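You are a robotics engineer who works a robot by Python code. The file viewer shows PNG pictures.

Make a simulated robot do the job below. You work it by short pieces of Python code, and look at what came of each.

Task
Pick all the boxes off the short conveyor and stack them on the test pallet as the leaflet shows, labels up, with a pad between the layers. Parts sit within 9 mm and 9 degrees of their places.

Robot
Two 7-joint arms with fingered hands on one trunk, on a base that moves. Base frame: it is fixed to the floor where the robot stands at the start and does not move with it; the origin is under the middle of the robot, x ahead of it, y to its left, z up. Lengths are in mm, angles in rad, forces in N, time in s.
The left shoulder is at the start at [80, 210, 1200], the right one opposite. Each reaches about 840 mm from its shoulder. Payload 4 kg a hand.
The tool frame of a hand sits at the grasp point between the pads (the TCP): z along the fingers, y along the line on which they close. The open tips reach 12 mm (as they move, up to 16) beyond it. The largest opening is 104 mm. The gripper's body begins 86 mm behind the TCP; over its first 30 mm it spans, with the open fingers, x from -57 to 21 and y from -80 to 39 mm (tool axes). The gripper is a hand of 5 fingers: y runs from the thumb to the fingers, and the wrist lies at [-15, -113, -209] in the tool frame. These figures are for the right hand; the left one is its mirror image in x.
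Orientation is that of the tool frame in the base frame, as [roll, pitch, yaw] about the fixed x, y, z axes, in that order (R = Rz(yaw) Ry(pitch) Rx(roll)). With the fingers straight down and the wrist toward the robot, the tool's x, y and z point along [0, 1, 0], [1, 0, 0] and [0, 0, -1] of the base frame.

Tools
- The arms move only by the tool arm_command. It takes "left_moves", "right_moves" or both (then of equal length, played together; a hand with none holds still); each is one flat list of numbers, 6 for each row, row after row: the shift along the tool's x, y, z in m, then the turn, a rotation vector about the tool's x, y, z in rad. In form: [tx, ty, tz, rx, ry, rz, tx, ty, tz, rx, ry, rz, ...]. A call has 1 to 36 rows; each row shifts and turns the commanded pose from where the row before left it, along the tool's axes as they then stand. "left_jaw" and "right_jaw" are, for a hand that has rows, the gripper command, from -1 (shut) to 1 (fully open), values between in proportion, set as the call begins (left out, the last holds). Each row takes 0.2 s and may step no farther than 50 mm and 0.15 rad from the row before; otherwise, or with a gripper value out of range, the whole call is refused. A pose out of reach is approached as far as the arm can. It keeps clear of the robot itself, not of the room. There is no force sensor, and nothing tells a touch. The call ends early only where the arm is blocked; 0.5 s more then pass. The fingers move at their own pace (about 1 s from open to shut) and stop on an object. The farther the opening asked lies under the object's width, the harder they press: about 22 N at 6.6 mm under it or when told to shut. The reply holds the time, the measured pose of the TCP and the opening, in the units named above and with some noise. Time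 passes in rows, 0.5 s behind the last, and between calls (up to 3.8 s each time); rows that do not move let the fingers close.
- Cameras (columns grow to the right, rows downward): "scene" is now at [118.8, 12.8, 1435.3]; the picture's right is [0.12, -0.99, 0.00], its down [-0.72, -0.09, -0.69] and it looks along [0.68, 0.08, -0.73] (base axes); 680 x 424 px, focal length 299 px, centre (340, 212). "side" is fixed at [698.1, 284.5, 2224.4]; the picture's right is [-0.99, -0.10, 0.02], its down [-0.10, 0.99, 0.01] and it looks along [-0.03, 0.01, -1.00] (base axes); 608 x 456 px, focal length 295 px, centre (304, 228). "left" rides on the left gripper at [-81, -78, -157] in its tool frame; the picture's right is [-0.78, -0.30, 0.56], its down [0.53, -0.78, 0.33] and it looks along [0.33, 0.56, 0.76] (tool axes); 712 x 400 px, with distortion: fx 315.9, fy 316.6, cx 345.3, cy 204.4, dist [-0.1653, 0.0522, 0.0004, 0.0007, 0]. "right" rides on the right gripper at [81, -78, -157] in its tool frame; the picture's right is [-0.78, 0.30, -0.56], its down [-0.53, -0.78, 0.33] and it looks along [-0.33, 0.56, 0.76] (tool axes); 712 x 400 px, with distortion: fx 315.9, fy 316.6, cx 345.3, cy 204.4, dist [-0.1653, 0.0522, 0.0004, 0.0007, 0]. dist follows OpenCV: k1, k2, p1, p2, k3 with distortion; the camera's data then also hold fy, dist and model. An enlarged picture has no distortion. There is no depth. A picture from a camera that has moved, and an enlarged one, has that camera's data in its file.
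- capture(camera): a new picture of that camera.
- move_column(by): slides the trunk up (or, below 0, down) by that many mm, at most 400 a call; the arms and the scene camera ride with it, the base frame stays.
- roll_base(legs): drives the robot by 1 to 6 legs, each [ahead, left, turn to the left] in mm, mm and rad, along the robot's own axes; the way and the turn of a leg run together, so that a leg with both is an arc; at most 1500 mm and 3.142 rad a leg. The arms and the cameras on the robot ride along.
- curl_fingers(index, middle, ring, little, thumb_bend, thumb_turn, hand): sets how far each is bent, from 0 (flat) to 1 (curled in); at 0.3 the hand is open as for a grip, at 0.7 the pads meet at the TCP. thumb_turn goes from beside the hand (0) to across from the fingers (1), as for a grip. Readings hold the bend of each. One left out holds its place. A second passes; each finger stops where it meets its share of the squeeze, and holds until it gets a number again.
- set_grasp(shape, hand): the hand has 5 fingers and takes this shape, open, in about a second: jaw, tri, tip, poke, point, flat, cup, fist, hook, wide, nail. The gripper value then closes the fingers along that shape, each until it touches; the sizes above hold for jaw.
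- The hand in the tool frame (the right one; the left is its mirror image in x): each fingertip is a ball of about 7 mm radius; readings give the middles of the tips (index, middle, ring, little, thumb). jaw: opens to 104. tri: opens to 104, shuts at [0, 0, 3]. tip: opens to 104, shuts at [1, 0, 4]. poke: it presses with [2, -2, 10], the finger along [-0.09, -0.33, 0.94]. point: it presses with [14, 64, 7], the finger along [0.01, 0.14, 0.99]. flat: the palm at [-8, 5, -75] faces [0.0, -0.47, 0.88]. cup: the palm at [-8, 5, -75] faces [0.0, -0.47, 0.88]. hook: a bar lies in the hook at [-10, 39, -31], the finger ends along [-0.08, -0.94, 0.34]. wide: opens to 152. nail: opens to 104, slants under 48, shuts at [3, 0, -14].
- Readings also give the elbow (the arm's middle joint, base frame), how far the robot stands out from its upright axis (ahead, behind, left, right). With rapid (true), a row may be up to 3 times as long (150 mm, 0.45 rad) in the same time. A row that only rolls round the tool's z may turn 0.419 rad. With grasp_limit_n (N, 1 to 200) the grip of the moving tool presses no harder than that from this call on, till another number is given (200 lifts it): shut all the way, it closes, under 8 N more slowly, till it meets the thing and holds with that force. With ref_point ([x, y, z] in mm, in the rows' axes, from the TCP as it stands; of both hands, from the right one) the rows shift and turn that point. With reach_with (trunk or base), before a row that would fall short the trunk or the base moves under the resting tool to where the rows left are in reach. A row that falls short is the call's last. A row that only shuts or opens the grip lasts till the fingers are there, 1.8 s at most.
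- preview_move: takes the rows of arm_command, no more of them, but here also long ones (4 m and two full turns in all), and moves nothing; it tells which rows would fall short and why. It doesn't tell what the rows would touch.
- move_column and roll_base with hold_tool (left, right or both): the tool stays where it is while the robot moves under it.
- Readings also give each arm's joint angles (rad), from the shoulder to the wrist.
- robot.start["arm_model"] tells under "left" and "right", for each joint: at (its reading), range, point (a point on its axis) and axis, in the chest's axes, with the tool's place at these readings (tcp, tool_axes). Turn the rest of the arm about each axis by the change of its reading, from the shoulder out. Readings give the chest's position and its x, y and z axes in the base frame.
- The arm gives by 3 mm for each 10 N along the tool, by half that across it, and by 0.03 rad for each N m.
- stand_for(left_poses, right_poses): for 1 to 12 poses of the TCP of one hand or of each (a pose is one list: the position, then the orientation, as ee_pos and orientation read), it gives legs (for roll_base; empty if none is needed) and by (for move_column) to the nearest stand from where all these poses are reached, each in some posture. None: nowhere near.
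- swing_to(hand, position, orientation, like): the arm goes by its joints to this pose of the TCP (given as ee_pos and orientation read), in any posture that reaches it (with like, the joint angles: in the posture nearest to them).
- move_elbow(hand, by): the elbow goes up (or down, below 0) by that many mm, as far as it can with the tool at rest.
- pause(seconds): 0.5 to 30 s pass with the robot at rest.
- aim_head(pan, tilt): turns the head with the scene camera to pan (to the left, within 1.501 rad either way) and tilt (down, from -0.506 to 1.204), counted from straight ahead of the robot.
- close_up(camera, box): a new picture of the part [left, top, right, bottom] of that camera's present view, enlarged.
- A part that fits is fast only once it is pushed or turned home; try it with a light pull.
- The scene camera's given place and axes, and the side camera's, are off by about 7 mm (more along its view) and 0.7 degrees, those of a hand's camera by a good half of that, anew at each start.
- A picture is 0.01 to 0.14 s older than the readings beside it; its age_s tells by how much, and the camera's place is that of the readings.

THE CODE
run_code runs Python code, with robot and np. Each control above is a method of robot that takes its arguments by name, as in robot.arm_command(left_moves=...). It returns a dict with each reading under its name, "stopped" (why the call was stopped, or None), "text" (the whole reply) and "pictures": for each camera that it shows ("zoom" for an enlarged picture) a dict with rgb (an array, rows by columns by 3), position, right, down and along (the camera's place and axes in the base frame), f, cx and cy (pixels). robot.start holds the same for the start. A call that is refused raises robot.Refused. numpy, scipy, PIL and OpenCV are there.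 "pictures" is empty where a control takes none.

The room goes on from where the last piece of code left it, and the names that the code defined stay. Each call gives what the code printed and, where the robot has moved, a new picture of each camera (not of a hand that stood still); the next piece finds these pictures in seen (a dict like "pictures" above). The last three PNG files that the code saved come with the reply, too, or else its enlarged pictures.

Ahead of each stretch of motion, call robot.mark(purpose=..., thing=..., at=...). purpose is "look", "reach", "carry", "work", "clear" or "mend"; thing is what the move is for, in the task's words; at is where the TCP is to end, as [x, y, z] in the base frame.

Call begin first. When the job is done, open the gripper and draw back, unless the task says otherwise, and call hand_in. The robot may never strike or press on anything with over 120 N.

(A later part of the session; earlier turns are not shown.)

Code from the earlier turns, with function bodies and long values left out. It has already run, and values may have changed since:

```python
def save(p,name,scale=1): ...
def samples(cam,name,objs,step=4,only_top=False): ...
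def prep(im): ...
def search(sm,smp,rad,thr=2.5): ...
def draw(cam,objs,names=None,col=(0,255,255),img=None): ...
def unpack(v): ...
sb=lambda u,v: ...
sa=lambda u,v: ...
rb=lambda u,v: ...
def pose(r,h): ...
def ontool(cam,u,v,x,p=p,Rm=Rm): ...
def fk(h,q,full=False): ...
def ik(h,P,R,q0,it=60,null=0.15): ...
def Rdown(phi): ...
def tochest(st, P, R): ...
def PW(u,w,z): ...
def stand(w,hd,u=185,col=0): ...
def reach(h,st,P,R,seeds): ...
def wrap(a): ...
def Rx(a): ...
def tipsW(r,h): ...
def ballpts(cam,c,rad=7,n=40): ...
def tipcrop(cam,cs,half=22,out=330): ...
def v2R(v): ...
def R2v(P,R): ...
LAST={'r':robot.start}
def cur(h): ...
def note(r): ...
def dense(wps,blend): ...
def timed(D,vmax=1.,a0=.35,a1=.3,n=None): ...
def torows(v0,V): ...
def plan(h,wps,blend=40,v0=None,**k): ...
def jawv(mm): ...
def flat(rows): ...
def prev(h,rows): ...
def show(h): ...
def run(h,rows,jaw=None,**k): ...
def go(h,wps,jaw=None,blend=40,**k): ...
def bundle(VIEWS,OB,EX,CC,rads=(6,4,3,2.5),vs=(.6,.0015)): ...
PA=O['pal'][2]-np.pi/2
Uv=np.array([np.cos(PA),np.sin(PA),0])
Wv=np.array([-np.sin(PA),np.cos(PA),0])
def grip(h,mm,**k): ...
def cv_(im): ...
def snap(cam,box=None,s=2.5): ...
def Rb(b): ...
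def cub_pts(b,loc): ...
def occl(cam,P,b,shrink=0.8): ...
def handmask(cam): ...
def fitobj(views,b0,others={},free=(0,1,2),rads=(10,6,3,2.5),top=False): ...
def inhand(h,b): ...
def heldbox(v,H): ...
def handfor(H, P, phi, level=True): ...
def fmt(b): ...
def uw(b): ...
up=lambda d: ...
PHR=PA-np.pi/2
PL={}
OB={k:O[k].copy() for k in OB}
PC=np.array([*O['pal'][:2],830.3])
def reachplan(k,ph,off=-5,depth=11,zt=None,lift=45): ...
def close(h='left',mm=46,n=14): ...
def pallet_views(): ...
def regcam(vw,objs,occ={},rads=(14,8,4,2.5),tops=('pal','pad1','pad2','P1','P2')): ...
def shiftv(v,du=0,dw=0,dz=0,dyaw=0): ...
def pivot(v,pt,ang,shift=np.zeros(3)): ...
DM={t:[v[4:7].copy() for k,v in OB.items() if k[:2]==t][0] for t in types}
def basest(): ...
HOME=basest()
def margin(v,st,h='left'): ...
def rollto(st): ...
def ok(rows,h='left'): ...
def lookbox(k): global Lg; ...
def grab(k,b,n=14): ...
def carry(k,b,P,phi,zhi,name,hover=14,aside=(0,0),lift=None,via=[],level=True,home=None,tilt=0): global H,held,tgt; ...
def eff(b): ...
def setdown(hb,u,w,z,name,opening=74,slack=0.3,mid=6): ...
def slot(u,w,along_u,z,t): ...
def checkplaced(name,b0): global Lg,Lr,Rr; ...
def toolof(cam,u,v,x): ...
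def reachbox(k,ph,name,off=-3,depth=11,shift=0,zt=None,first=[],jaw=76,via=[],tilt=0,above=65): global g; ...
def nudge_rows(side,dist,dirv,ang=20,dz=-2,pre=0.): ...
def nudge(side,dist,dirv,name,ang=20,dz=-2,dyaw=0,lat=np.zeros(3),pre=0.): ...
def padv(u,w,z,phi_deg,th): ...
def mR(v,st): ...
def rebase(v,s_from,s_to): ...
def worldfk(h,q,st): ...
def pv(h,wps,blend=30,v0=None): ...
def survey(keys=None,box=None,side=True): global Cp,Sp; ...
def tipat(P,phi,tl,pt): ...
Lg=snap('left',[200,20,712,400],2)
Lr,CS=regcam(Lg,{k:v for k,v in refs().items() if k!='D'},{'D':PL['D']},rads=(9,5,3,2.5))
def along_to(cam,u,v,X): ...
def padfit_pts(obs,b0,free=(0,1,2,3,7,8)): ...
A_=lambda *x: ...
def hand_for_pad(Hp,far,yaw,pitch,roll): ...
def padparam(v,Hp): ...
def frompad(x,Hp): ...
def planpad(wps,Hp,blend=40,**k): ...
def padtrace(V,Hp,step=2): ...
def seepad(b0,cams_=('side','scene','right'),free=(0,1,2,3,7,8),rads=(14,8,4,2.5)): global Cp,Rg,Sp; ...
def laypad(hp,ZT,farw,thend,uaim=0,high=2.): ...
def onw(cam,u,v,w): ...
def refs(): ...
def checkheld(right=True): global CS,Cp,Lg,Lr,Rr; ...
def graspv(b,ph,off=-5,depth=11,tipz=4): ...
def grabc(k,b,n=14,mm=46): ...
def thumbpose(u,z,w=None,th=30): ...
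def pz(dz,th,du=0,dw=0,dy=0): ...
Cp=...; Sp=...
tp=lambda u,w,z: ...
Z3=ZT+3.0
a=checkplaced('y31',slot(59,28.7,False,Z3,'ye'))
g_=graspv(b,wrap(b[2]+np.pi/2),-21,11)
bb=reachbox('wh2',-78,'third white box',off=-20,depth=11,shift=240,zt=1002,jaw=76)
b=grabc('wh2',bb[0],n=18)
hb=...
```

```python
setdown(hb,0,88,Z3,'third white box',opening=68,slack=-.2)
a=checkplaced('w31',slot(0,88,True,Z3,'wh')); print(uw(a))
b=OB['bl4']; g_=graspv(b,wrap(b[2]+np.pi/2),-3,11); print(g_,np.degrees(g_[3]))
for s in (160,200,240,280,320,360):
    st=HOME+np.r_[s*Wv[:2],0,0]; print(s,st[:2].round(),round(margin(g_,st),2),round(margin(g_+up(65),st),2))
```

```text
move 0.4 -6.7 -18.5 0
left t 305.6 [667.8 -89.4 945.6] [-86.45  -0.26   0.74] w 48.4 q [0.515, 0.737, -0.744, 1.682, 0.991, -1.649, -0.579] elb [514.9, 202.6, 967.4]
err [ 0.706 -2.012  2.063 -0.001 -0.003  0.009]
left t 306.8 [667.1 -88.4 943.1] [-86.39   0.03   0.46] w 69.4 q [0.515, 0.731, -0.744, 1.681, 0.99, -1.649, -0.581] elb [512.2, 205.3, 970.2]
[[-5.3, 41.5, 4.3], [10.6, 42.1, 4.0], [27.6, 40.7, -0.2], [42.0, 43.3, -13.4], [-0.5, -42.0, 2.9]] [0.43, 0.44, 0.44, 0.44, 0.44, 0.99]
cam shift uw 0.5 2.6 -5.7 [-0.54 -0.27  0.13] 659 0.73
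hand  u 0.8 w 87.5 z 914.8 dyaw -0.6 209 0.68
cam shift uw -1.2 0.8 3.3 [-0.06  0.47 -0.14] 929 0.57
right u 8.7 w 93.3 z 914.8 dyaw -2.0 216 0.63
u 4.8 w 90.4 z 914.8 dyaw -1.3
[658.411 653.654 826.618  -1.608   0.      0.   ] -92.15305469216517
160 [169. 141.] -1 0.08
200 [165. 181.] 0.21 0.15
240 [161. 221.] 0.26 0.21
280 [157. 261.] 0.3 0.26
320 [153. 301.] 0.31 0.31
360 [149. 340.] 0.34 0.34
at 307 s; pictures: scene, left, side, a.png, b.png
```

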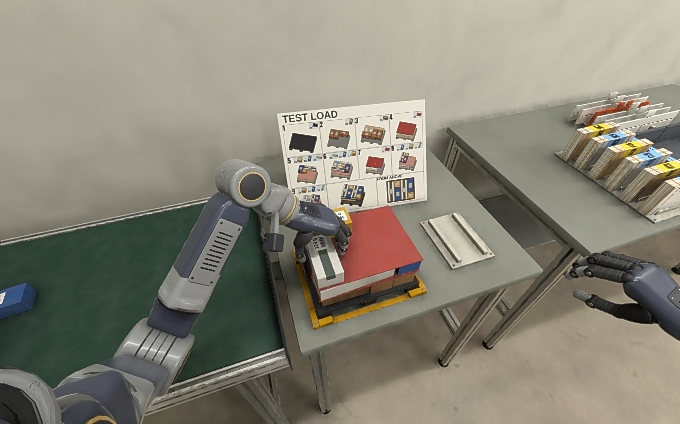

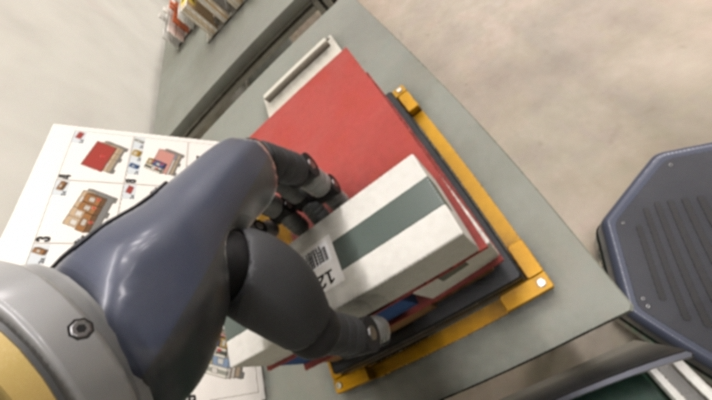

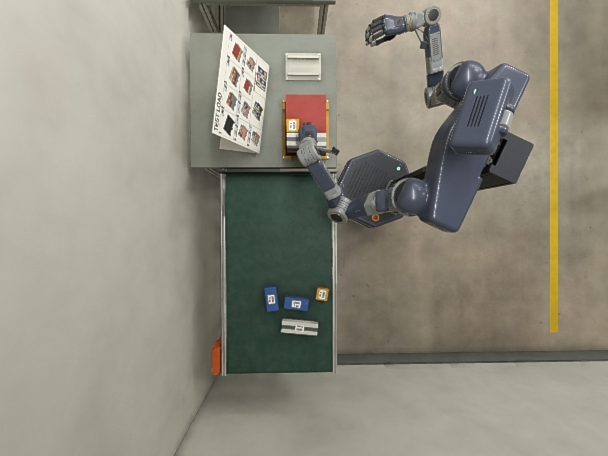

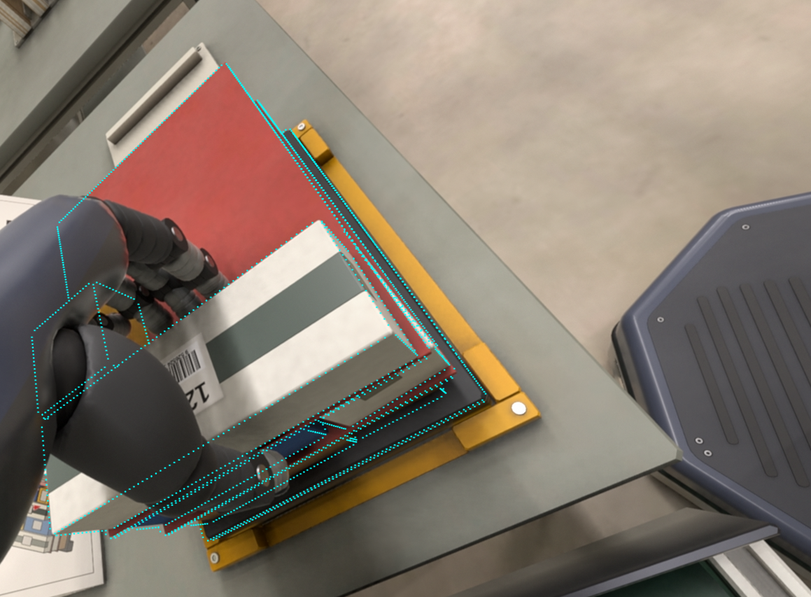

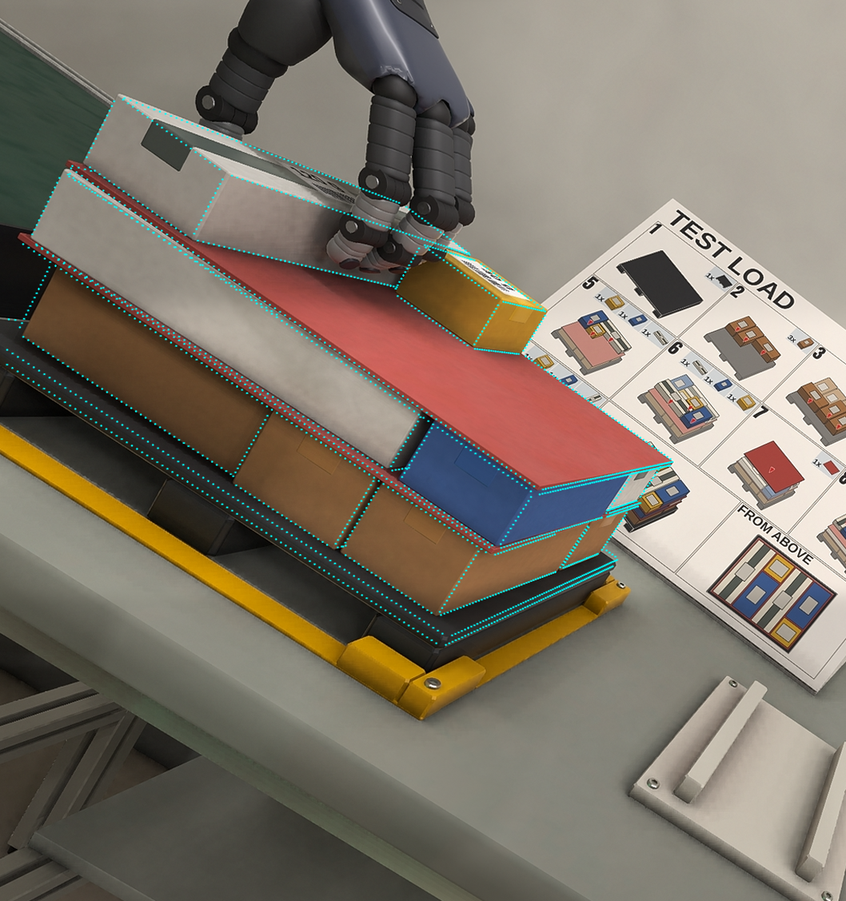

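```python
PL['w31']=slot(.8,87.8,True,Z3,'wh')
bb=reachbox('bl4',-92,'third blue box',off=-4,depth=11,shift=300,zt=1002,jaw=76)
survey(['y31','w31','P2'])
```

```text
14 rows: every row is in reach
left t 310.6 [686.4 359.2 888.3] [-91.95  -0.32  -0.23] w 78.1 q [1.51, 1.08, -1.093, 1.042, 1.548, -1.854, -1.758] elb [416.5, 402.6, 1050.7]
base [154.    277.8    -0.346   1.2  ]
5 rows: every row is in reach
left t 314.3 [656.2 650.6 826.8] [-92.12  -0.09   0.  ] w 78.1 q [1.491, 0.998, -1.121, 0.935, 1.47, -1.768, -1.89] elb [385.4, 680.9, 1030.4]
err [-1.212 -3.091  0.182  0.001 -0.002  0.   ]
bl4 xy 660.1 651.4 z 799.2 yaw 178.2 tilt 0.0 0.0 140 0.74 moved [-1.31 -2.17  0.01] in tool [ 3.9 -0.9 -6.8]
cam shift uw 0.0 -0.3 0.1 [-0.03  0.01  0.09] 159 0.99
y31 u 61.8 w 27.4 z 914.8 dyaw 2.9 186 0.53
w31 u 2.9 w 86.7 z 914.8 dyaw -0.4 484 0.56
P2 u 1.4 w -2.9 z 911.8 dyaw 0.3 469 0.62
at 314 s; pictures: scene, right, left, side, a.png, b.png, c.png
```

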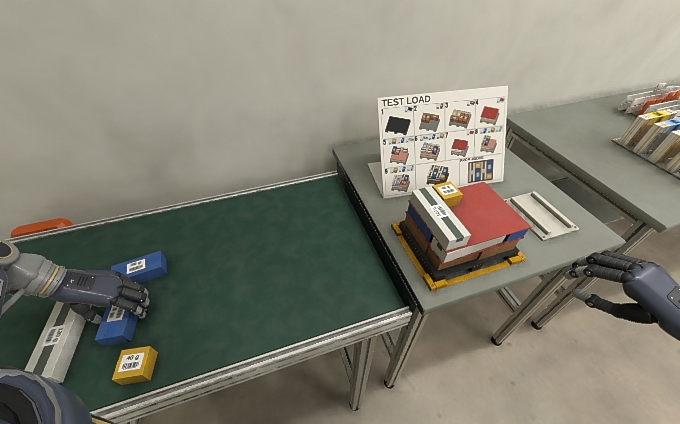

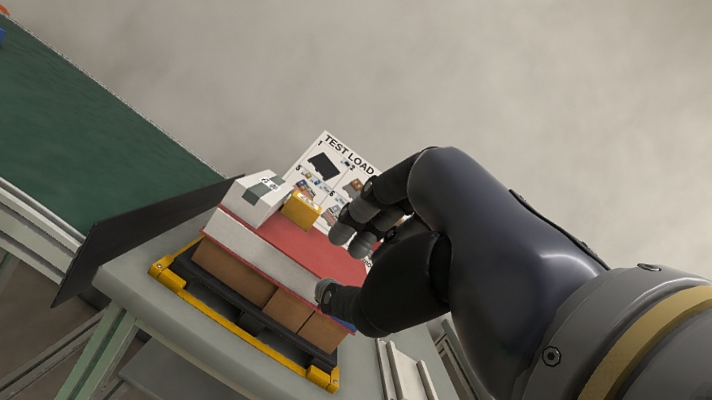

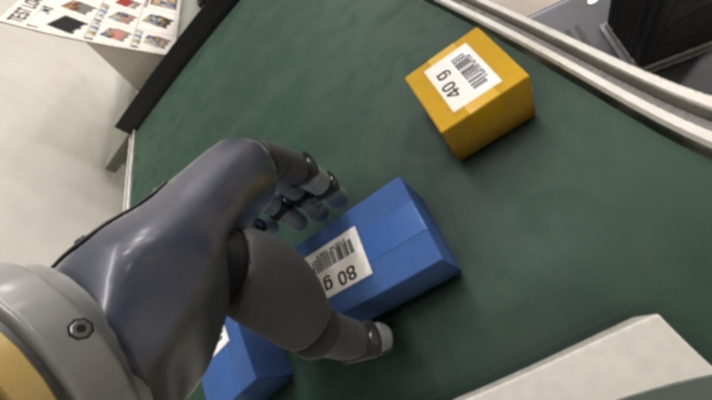

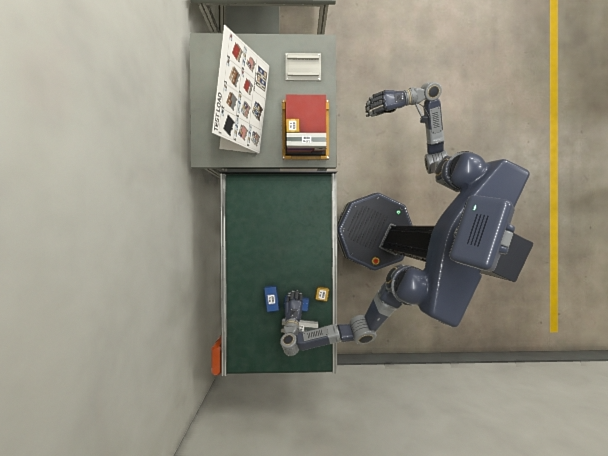

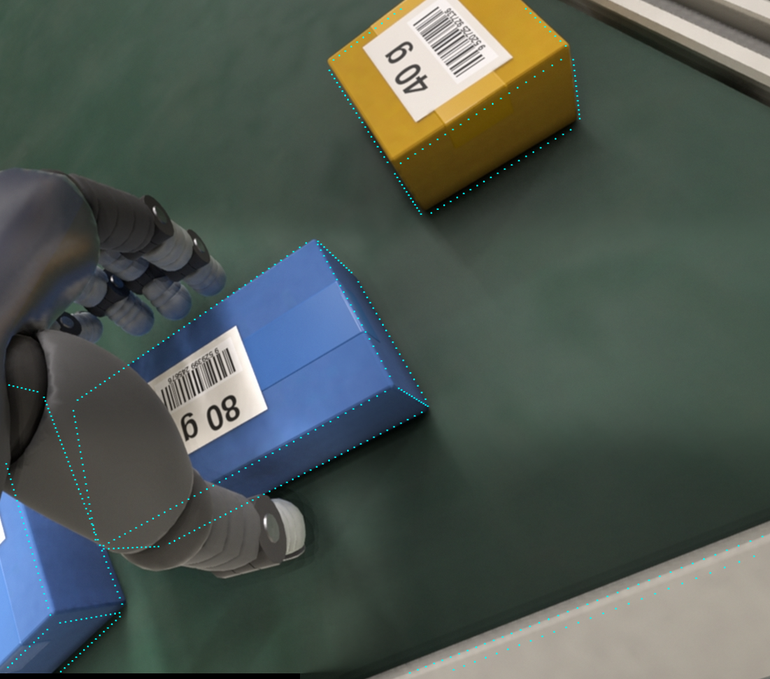

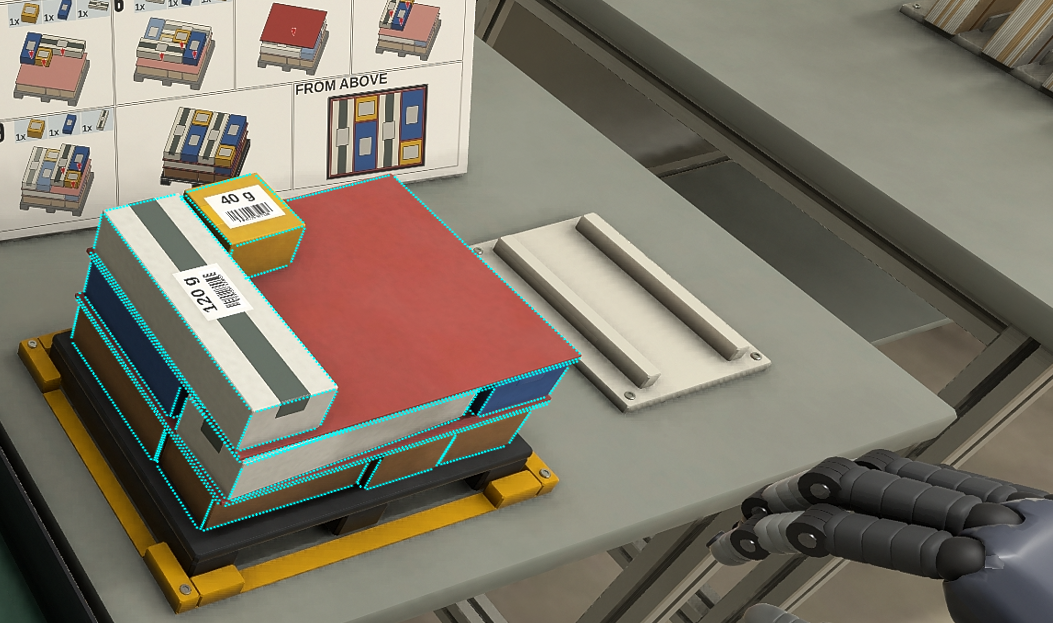

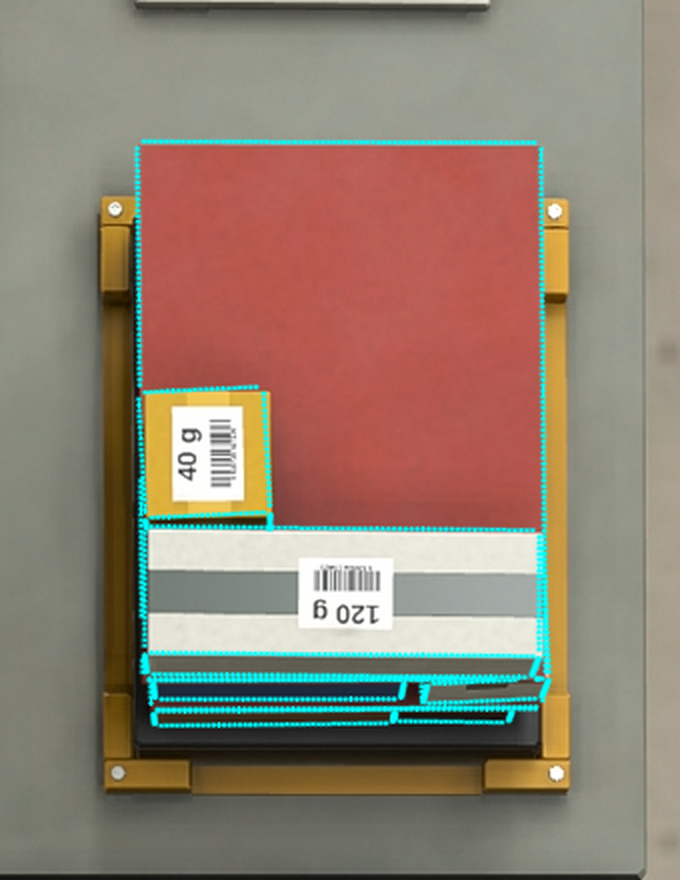

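```python
for k in ['y31','w31','P2']:
    oth={j:PL[j] for j in PL if j!=k}
    for nm,vs,fr in (('side',[Sp],(0,1,2)),('scene',[Cp],(0,1,2)),('both+z',[Sp,Cp],(0,1,2,3))):
        a,n,f=fitobj(vs,PL[k],others=oth,free=fr,rads=(6,4,2.5),top=k[0]=='P'); print(k,nm,uw(a[:7]),n,f)
for k in ['w22','b21','D','A']:
    oth={j:PL[j] for j in PL if j!=k}; a,n,f=fitobj([Cp],PL[k],others=oth,rads=(6,4,2.5)); print(k,'scene',uw(a[:7]),n,f,'was',uw(PL[k]))
```

```text
y31 side u 60.5 w 28.2 z 914.8 dyaw 0.5 82 0.99
y31 scene u 62.9 w 26.4 z 914.8 dyaw 0.6 98 0.99
y31 both+z u 60.3 w 29.1 z 917.7 dyaw 0.6 178 0.98
w31 side u 1.5 w 87.8 z 914.8 dyaw -0.5 229 0.97
w31 scene u 3.3 w 86.3 z 914.8 dyaw -0.4 258 0.97
w31 both+z u 1.3 w 88.5 z 917.8 dyaw -0.4 485 0.96
P2 side u 1.3 w -1.7 z 911.8 dyaw 0.3 258 0.75
P2 scene u 1.4 w -3.3 z 911.8 dyaw 0.3 205 0.67
P2 both+z u 1.2 w -2.3 z 912.4 dyaw 0.3 474 0.64
w22 scene u -58.1 w 29.8 z 877.3 dyaw 2.7 137 0.87 was u -59.0 w 30.6 z 877.3 dyaw 2.7
b21 scene u 30.3 w 87.5 z 877.3 dyaw 0.1 63 1.0 was u 29.8 w 87.8 z 877.3 dyaw 0.1
D scene u -52.4 w 53.9 z 830.3 dyaw -0.3 75 1.0 was u -52.7 w 57.3 z 830.3 dyaw -0.5
A scene u 31.6 w 86.7 z 830.3 dyaw 0.8 62 1.0 was u 31.4 w 87.6 z 830.3 dyaw 0.7
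at 314 s; pictures: none, as the robot has not moved
```

```python
Z3=916.8
PL['y31']=np.r_[PW(60.3,29,0)[:2],PA+np.pi/2+np.radians(.5),Z3,DM['ye']]; PL['w31']=np.r_[PW(1.3,88.3,0)[:2],PA-np.radians(.4),Z3,DM['wh']]
PL['P2'][:2]=PW(1.2,-1.0,0)[:2]; PL['P2'][3]=913.6
for k in ['y21','b21','w21','y22','b22','w22']: PL[k][3]=878.6
b=grabc('bl4',bb[0],n=15); print(LAST['r']['left_grip_width'])
if 44<LAST['r']['left_grip_width']<54 and carry('bl4',b,PW(-29.5,8.5,Z3+1.5),PHR,1003,'third blue box',hover=19,aside=(-2,-2)):
    hb=checkheld(right=False)
    T=tipsW(LAST['r'],'left'); print(np.c_[(T-PC)@Uv,(T-PC)@Wv,T[:,2]].round(1))
```

```text
centre by -0.9
left t 315.8 [656.3 650.2 827.2] [-92.12  -0.09   0.  ] w 46.8 q [1.491, 1.0, -1.119, 0.935, 1.47, -1.768, -1.89] elb [385.4, 680.9, 1030.4]
[[-6.1, 29.9, 3.2], [11.5, 29.7, 4.3], [27.2, 29.0, 0.1], [42.0, 27.2, -11.7], [-0.5, -34.2, 3.1]]
bl4 xy 659.4 649.8 z 799.2 yaw 180.4 tilt 0.0 0.0 139 0.76 moved [-0.65 -1.61  0.04] in tool [ 3.2  0.3 -6.4]
46.8
16 rows: every row is in reach
left t 320.2 [ 630.6  128.3 1003.3] [-86.51   0.03  -0.23] w 47.7 q [0.485, 1.182, -1.1, 1.574, 1.304, -1.381, -0.244] elb [567.2, 501.6, 1080.6]
base [187.1   -18.6    -0.347   1.7  ]
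4 rows: every row is in reach
left t 323.7 [ 660.2 -170.   965.9] [-86.51   0.15  -0.23] w 47.7 q [0.499, 1.096, -1.152, 1.58, 1.237, -1.325, -0.272] elb [590.1, 209.6, 1054.4]
err [-0.564  0.779  0.647  0.004  0.004 -0.004] [[-6.1, 29.9, 3.2], [11.0, 29.2, 4.1], [27.2, 29.0, 0.1], [42.3, 25.6, -12.0], [0.3, -35.3, 2.8]]
pred  u -32.1 w 7.5 z 937.9 dyaw 0.2 tilt -0.2 -0.2
cam shift uw 0.4 2.5 0.2 [ 0.12 -0.04  0.18] 544 0.81
hand  u -31.1 w 11.0 z 936.1 dyaw 0.3 tilt -1.8 -1.7 144 0.89
[[-42.4 -21.8 962.6]
 [-25.3 -21.8 961.7]
 [ -9.1 -22.3 965.6]
 [  6.2 -19.5 977.7]
 [-33.4  43.1 963.2]]
at 324 s; pictures: scene, right, left, side, a.png
```

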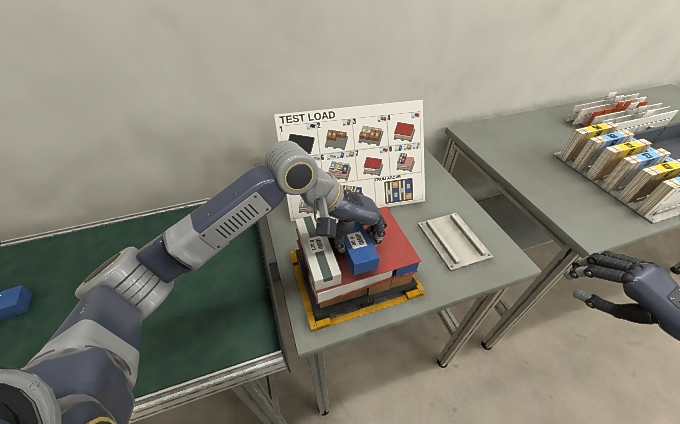

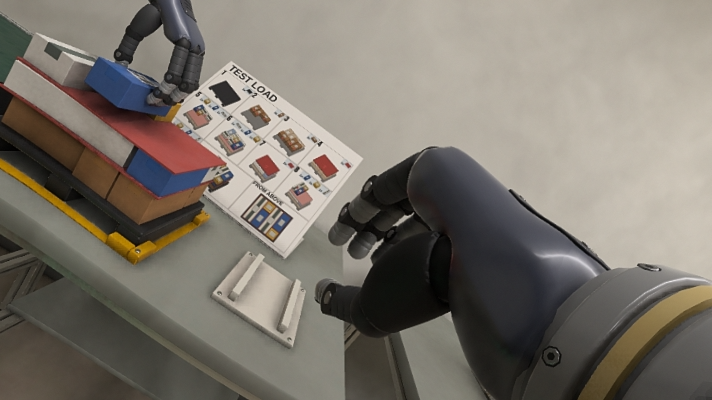

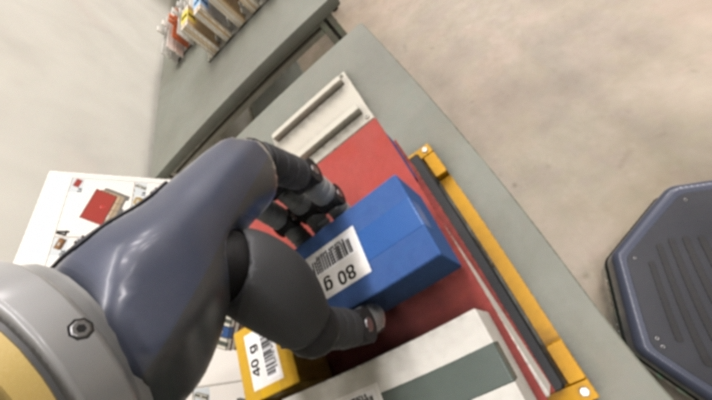

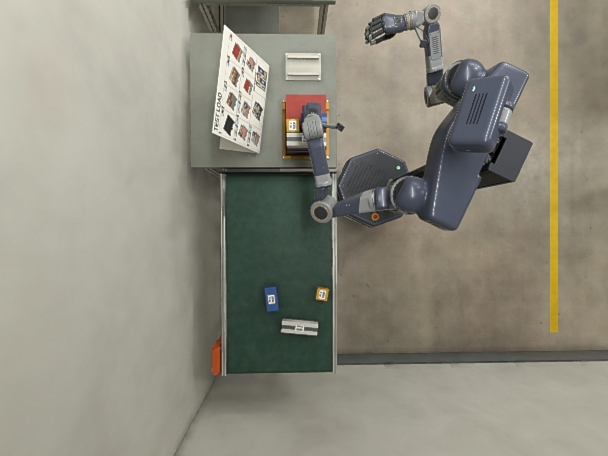

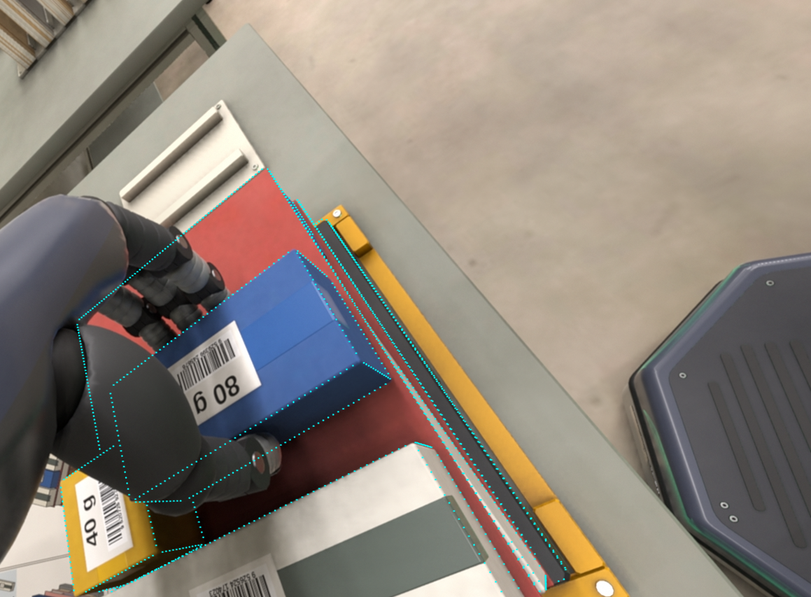

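```python
def checkp(name,b0):
    global Lg,Lr
    Lg=snap('left',[200,20,712,400],2); Lr,cs=regcam(Lg,refs(),{'h':b0},rads=(9,5,3,2.5))
    a,n,f=fitobj([Lr],b0,others=PL,rads=(10,6,3,2.5)); print('hand ',uw(a[:7]),n,f)
    save(draw(Lr,{**refs(),name:a}),'a.png',.7)
    T=tipsW(LAST['r'],'left')+cs[:3]; print(np.c_[(T-PC)@Uv,(T-PC)@Wv,T[:,2]].round(1))
    return a[:7]
setdown(hb,-29.5,9.5,Z3,'third blue box',opening=57,slack=0.)
a=checkp('b31',slot(-29.5,9.5,True,Z3,'bl'))
```

```text
move 0.9 -0.8 -19.3 0
left t 324.6 [ 660.2 -171.   946.1] [-86.56   0.03  -0.23] w 47.7 q [0.504, 1.056, -1.173, 1.566, 1.21, -1.295, -0.302] elb [585.4, 210.5, 1045.6]
err [-0.986 -0.343 -0.532 -0.001 -0.002  0.   ]
left t 325.9 [ 660.4 -172.   946.3] [-86.51   0.15  -0.23] w 57.0 q [0.506, 1.054, -1.175, 1.566, 1.21, -1.295, -0.3] elb [584.6, 211.0, 1045.1]
[[-6.8, 36.2, 3.0], [10.6, 34.7, 4.3], [26.9, 36.3, -0.5], [41.9, 38.1, -11.8], [0.8, -36.7, 2.8]] [0.48, 0.48, 0.48, 0.49, 0.48, 1.0]
cam shift uw 1.3 2.4 -1.2 [-0.23 -0.11  0.1 ] 491 0.78
hand  u -29.1 w 10.0 z 916.8 dyaw -0.1 142 0.89
[[-42.1 -27.7 942. ]
 [-24.6 -26.9 940.7]
 [ -8.4 -29.2 945.4]
 [  6.6 -31.6 956.6]
 [-31.6  44.8 942.4]]
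at 326 s; pictures: scene, left, side, a.png
```

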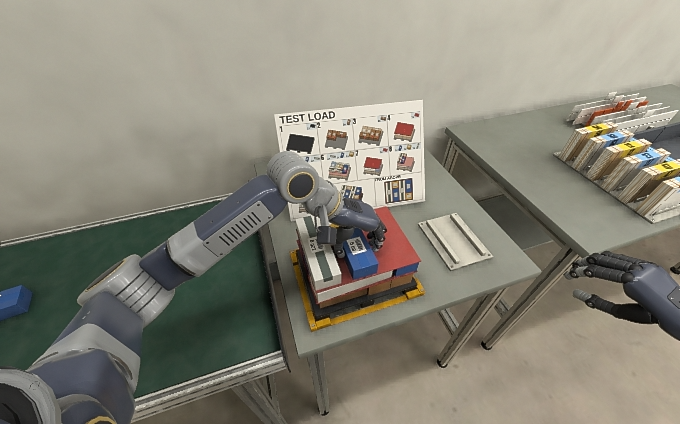

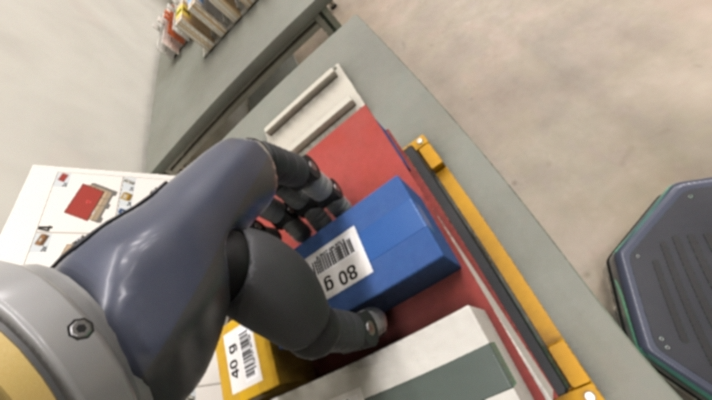

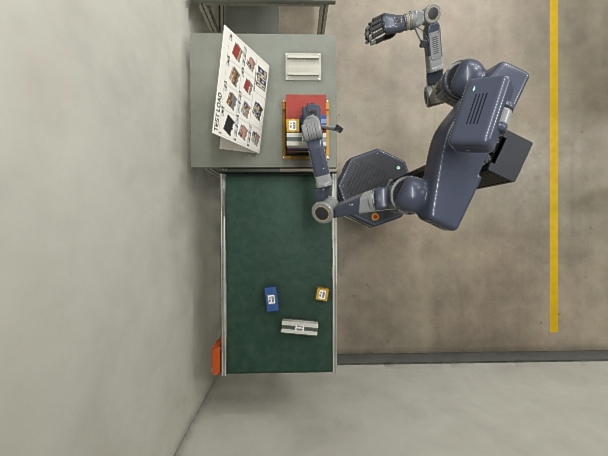

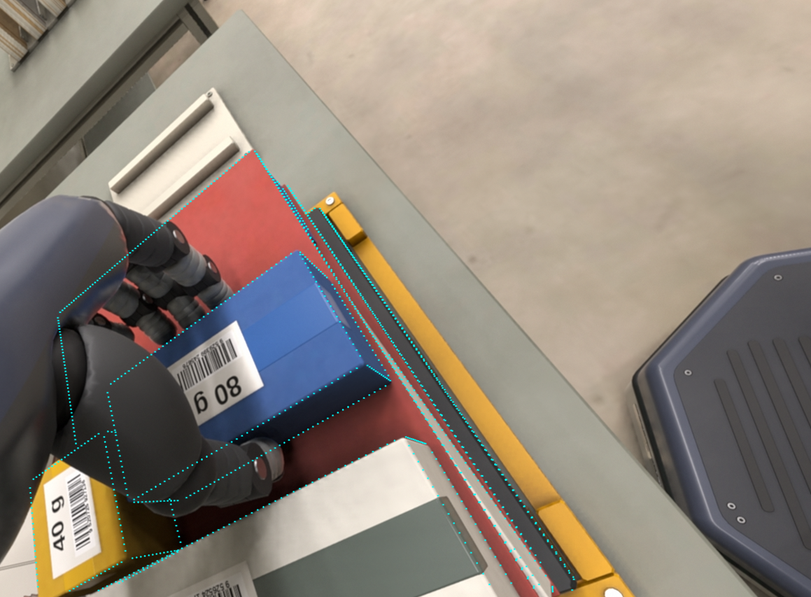

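```python
if nudge('fingers',22.3,Wv,'third blue box',ang=20,dz=-2,dyaw=.3,pre=1.):
    a=checkp('b31',slot(-29,29,True,Z3,'bl'))
b=OB['wh3']; g_=graspv(b,wrap(b[2]+np.pi/2),-4,11); print(g_,np.degrees(g_[3]))
for s in (300,340,380,420,460):
    st=HOME+np.r_[s*Wv[:2],0,0]; print(s,st[:2].round(),round(margin(g_,st),2),round(margin(g_+up(65),st),2))
```

```text
7 rows: every row is in reach
left t 327.9 [ 659.6 -151.1  955.5] [-86.43  19.86   0.06] w 57.2 q [0.339, 1.26, -1.218, 1.419, 1.25, -1.557, -0.187] elb [616.4, 170.0, 1102.7]
[ 1.213  1.666 -0.877 -0.002 -0.005  0.005]
cam shift uw -0.4 1.9 -0.2 [-0.3  -0.12  0.04] 556 0.88
hand  u -28.4 w 28.6 z 916.8 dyaw -1.1 113 0.81
[[-42.3  -4.2 940.2]
 [-24.8  -3.  939.5]
 [ -8.   -6.6 943.1]
 [  6.1 -12.9 953.5]
 [-32.1  64.  965.1]]
[631.061 765.494 826.74   -1.575   0.      0.   ] -90.25260577513988
300 [155. 281.] 0.2 0.15
340 [151. 321.] 0.25 0.21
380 [147. 360.] 0.29 0.25
420 [143. 400.] 0.29 0.25
460 [139. 440.] 0.31 0.27
at 328 s; pictures: scene, left, side, a.png
```

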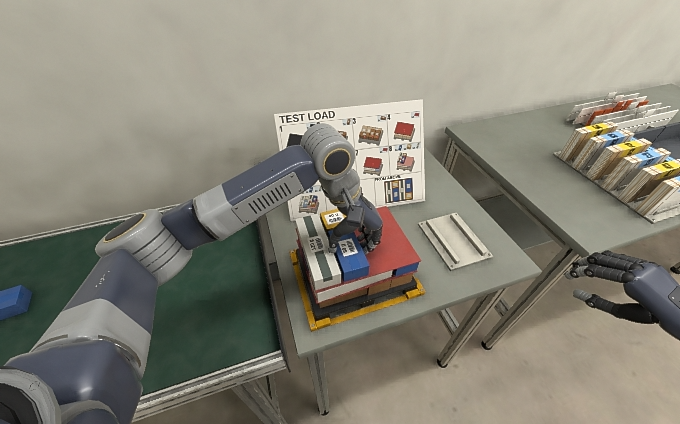

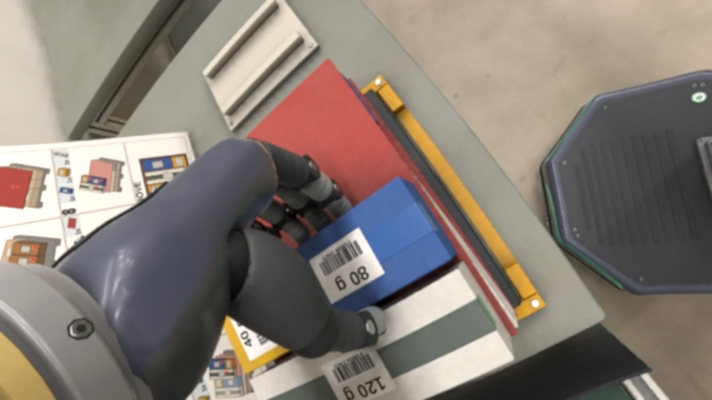

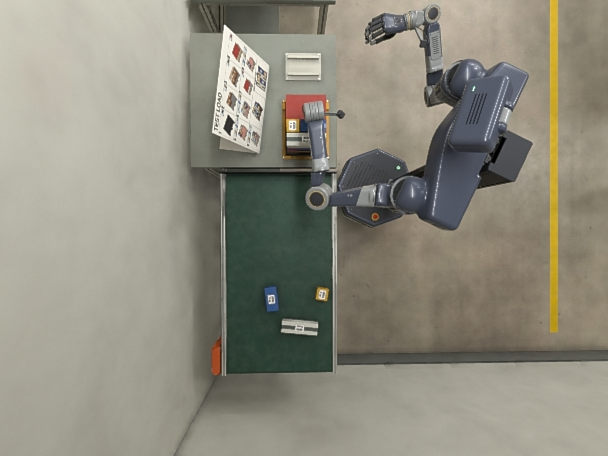

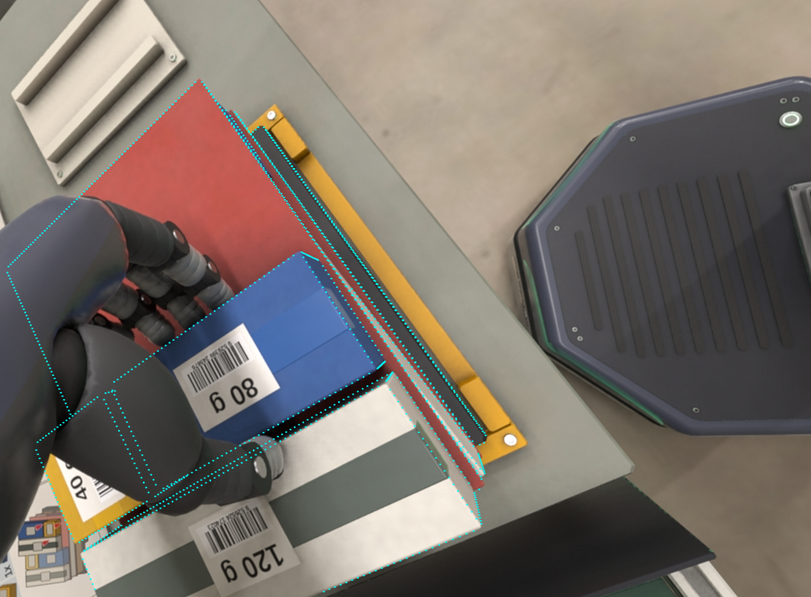

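```python
PL['b31']=a.copy(); c=cur('left')
bb=reachbox('wh3',-90,'fourth white box',off=-4,depth=11,shift=400,zt=1012,jaw=76,first=[shiftv(c,0,-7,8)])
if bb is not None: survey(['y31','w31','b31'])
```

```text
16 rows: every row is in reach
left t 332.2 [674.4 366.  891.5] [-90.06   0.21  -0.17] w 75.4 q [1.571, 1.066, -1.079, 1.084, 1.532, -1.876, -1.747] elb [404.4, 400.8, 1046.5]
base [141.9   374.3    -0.346   1.9  ]
5 rows: every row is in reach
left t 335.7 [631.1 762.4 828.5] [-90.23   0.15  -0.23] w 75.4 q [1.555, 0.983, -1.11, 0.969, 1.449, -1.791, -1.885] elb [362.2, 782.7, 1028.9]
err [ 0.039 -3.094  1.76   0.     0.003 -0.004]
wh3 xy 634.6 763.2 z 799.2 yaw -180.3 tilt 0.0 0.0 177 0.72 moved [-0.49 -2.29 -0.  ] in tool [ 3.5 -0.8 -5.3]
cam shift uw 0.1 -0.6 -0.1 [-0.03  0.01  0.08] 158 0.99
y31 u 60.8 w 28.6 z 916.8 dyaw 1.2 165 0.9
w31 u 1.9 w 87.9 z 916.8 dyaw -0.3 484 0.94
b31 u -27.9 w 27.9 z 916.8 dyaw -1.1 305 0.94
at 336 s; pictures: scene, right, left, side, a.png, b.png, c.png
```

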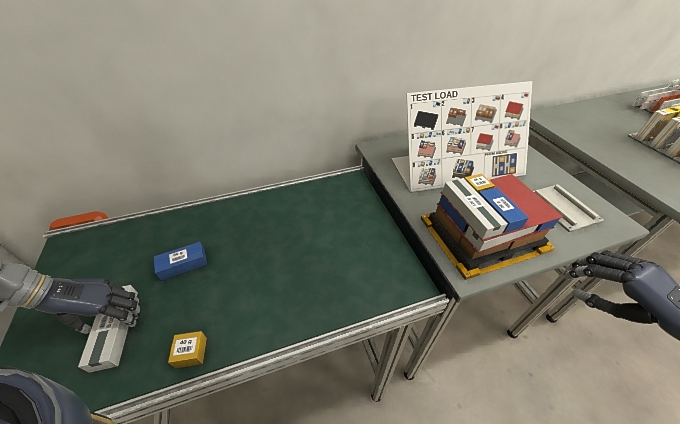

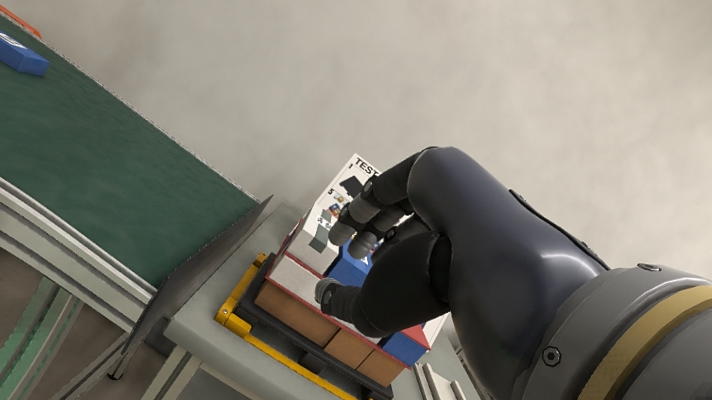

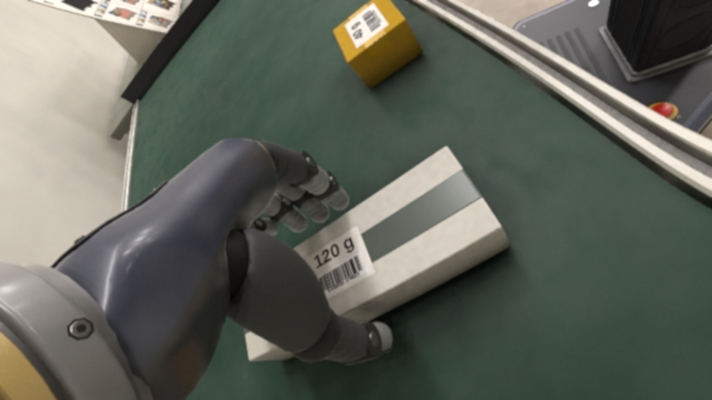

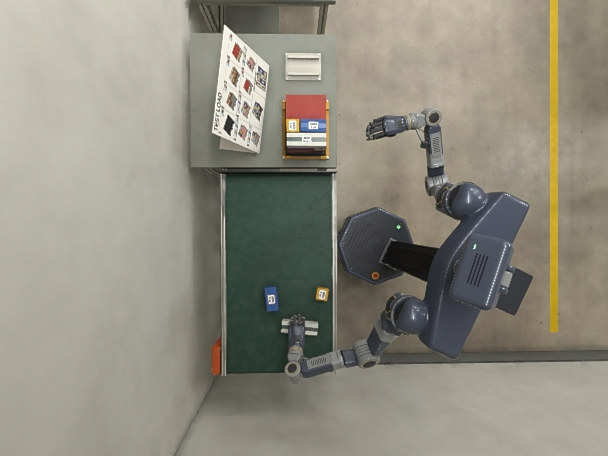

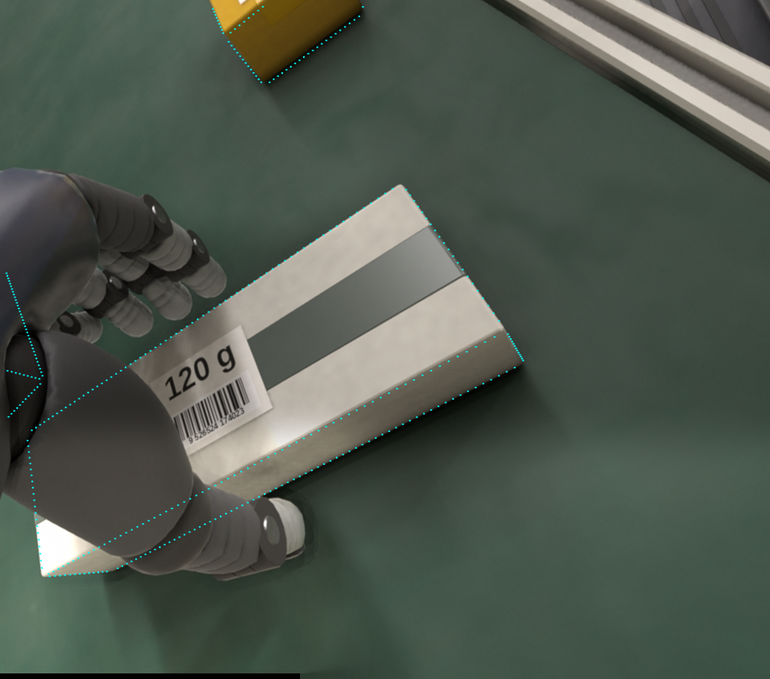

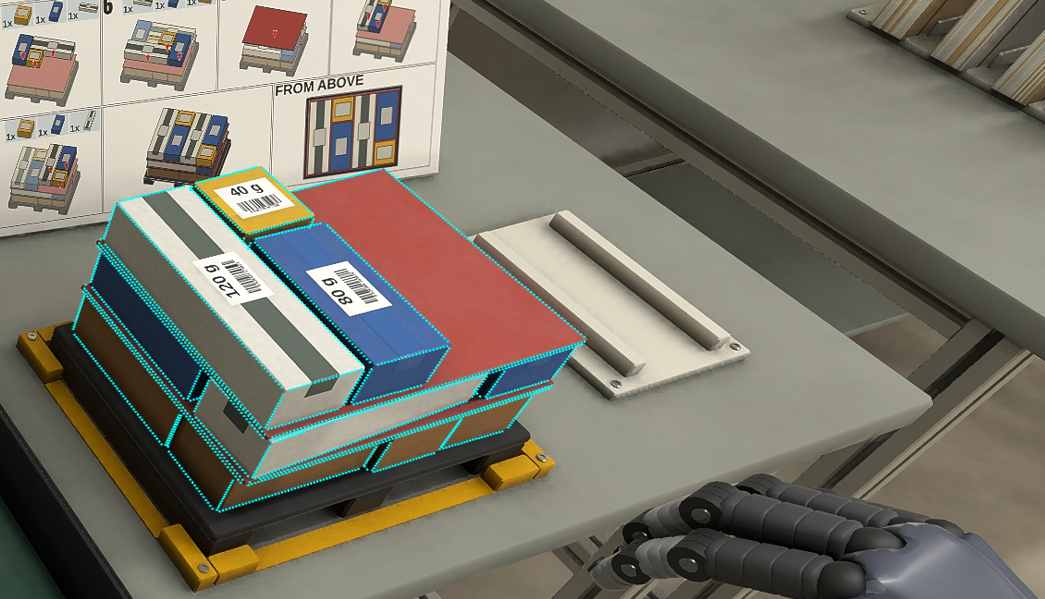

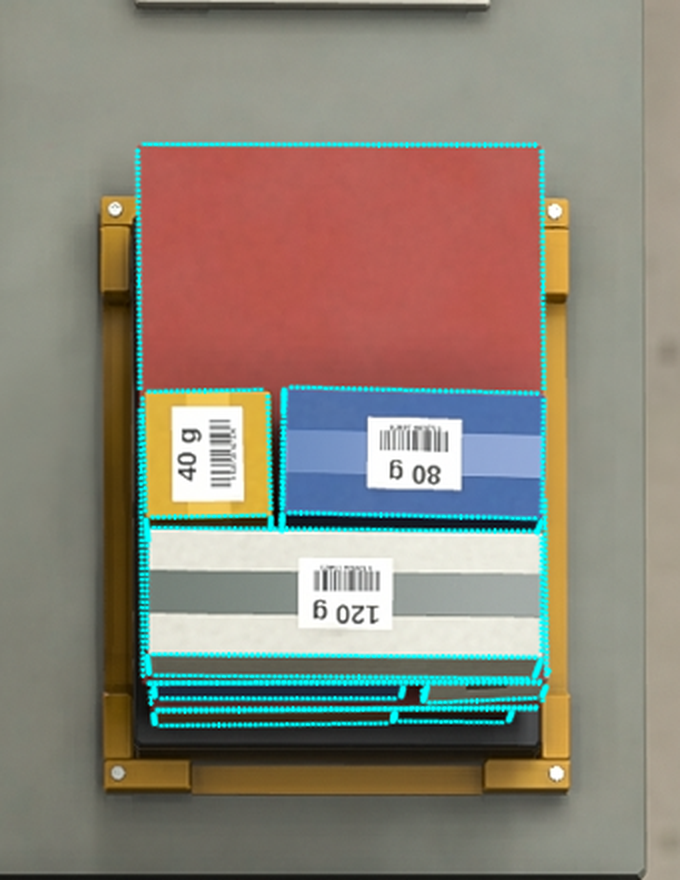

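```python
b=grabc('wh3',bb[0],n=17); print(LAST['r']['left_grip_width'])
if 44<LAST['r']['left_grip_width']<54 and carry('wh3',b,PW(0,-52,Z3+1.5),PHR,1006,'fourth white box',hover=18,aside=(0,-2)):
    hb=checkheld(right=False)
    T=tipsW(LAST['r'],'left'); print(np.c_[(T-PC)@Uv,(T-PC)@Wv,T[:,2]].round(1))
```

```text
centre by -0.8
left t 337.0 [631.2 762.  828.7] [-90.23   0.15  -0.17] w 47.4 q [1.557, 0.983, -1.11, 0.97, 1.449, -1.789, -1.885] elb [362.2, 782.7, 1028.9]
[[-6.4, 31.5, 4.3], [11.3, 31.4, 2.3], [28.1, 31.5, 0.0], [41.7, 30.0, -11.9], [-1.5, -31.1, 3.0]]
wh3 xy 634.1 761.2 z 799.2 yaw -180.4 tilt 0.0 0.0 106 0.75 moved [-0.52 -2.01 -0.  ] in tool [ 2.8  0.8 -5.1]
47.4
18 rows: every row is in reach
left t 341.7 [ 653.5  166.3 1004.6] [-84.44   0.38   0.06] w 48.0 q [0.293, 1.26, -1.08, 1.319, 1.276, -1.314, -0.255] elb [573.8, 545.4, 1099.6]
base [188.8   -20.5    -0.347   1.3  ]
4 rows: every row is in reach
left t 346.1 [ 700.3 -227.4  964.6] [-83.98   0.32   0.06] w 48.7 q [0.309, 1.176, -1.112, 1.316, 1.223, -1.255, -0.286] elb [605.9, 155.2, 1077.9]
err [ 1.865  0.046 -1.153  0.002  0.003  0.004] [[-6.4, 31.5, 4.3], [11.5, 32.1, 3.2], [28.1, 31.5, 0.0], [42.0, 28.3, -12.4], [0.5, -31.8, 2.9]]
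pred  u 2.0 w -54.0 z 935.2 dyaw 0.1 tilt -0.2 0.2
cam shift uw 0.2 2.9 -1.0 [-0.01 -0.29  0.07] 223 0.87
hand  u 0.4 w -51.4 z 937.6 dyaw 0.3 tilt -0.3 -2.2 142 0.88
[[ -7.3 -84.8 960.1]
 [ 10.6 -85.4 961.2]
 [ 27.2 -84.7 964.5]
 [ 41.1 -81.5 976.9]
 [ -0.6 -21.5 961.9]]
at 346 s; pictures: scene, right, left, side, a.png
```

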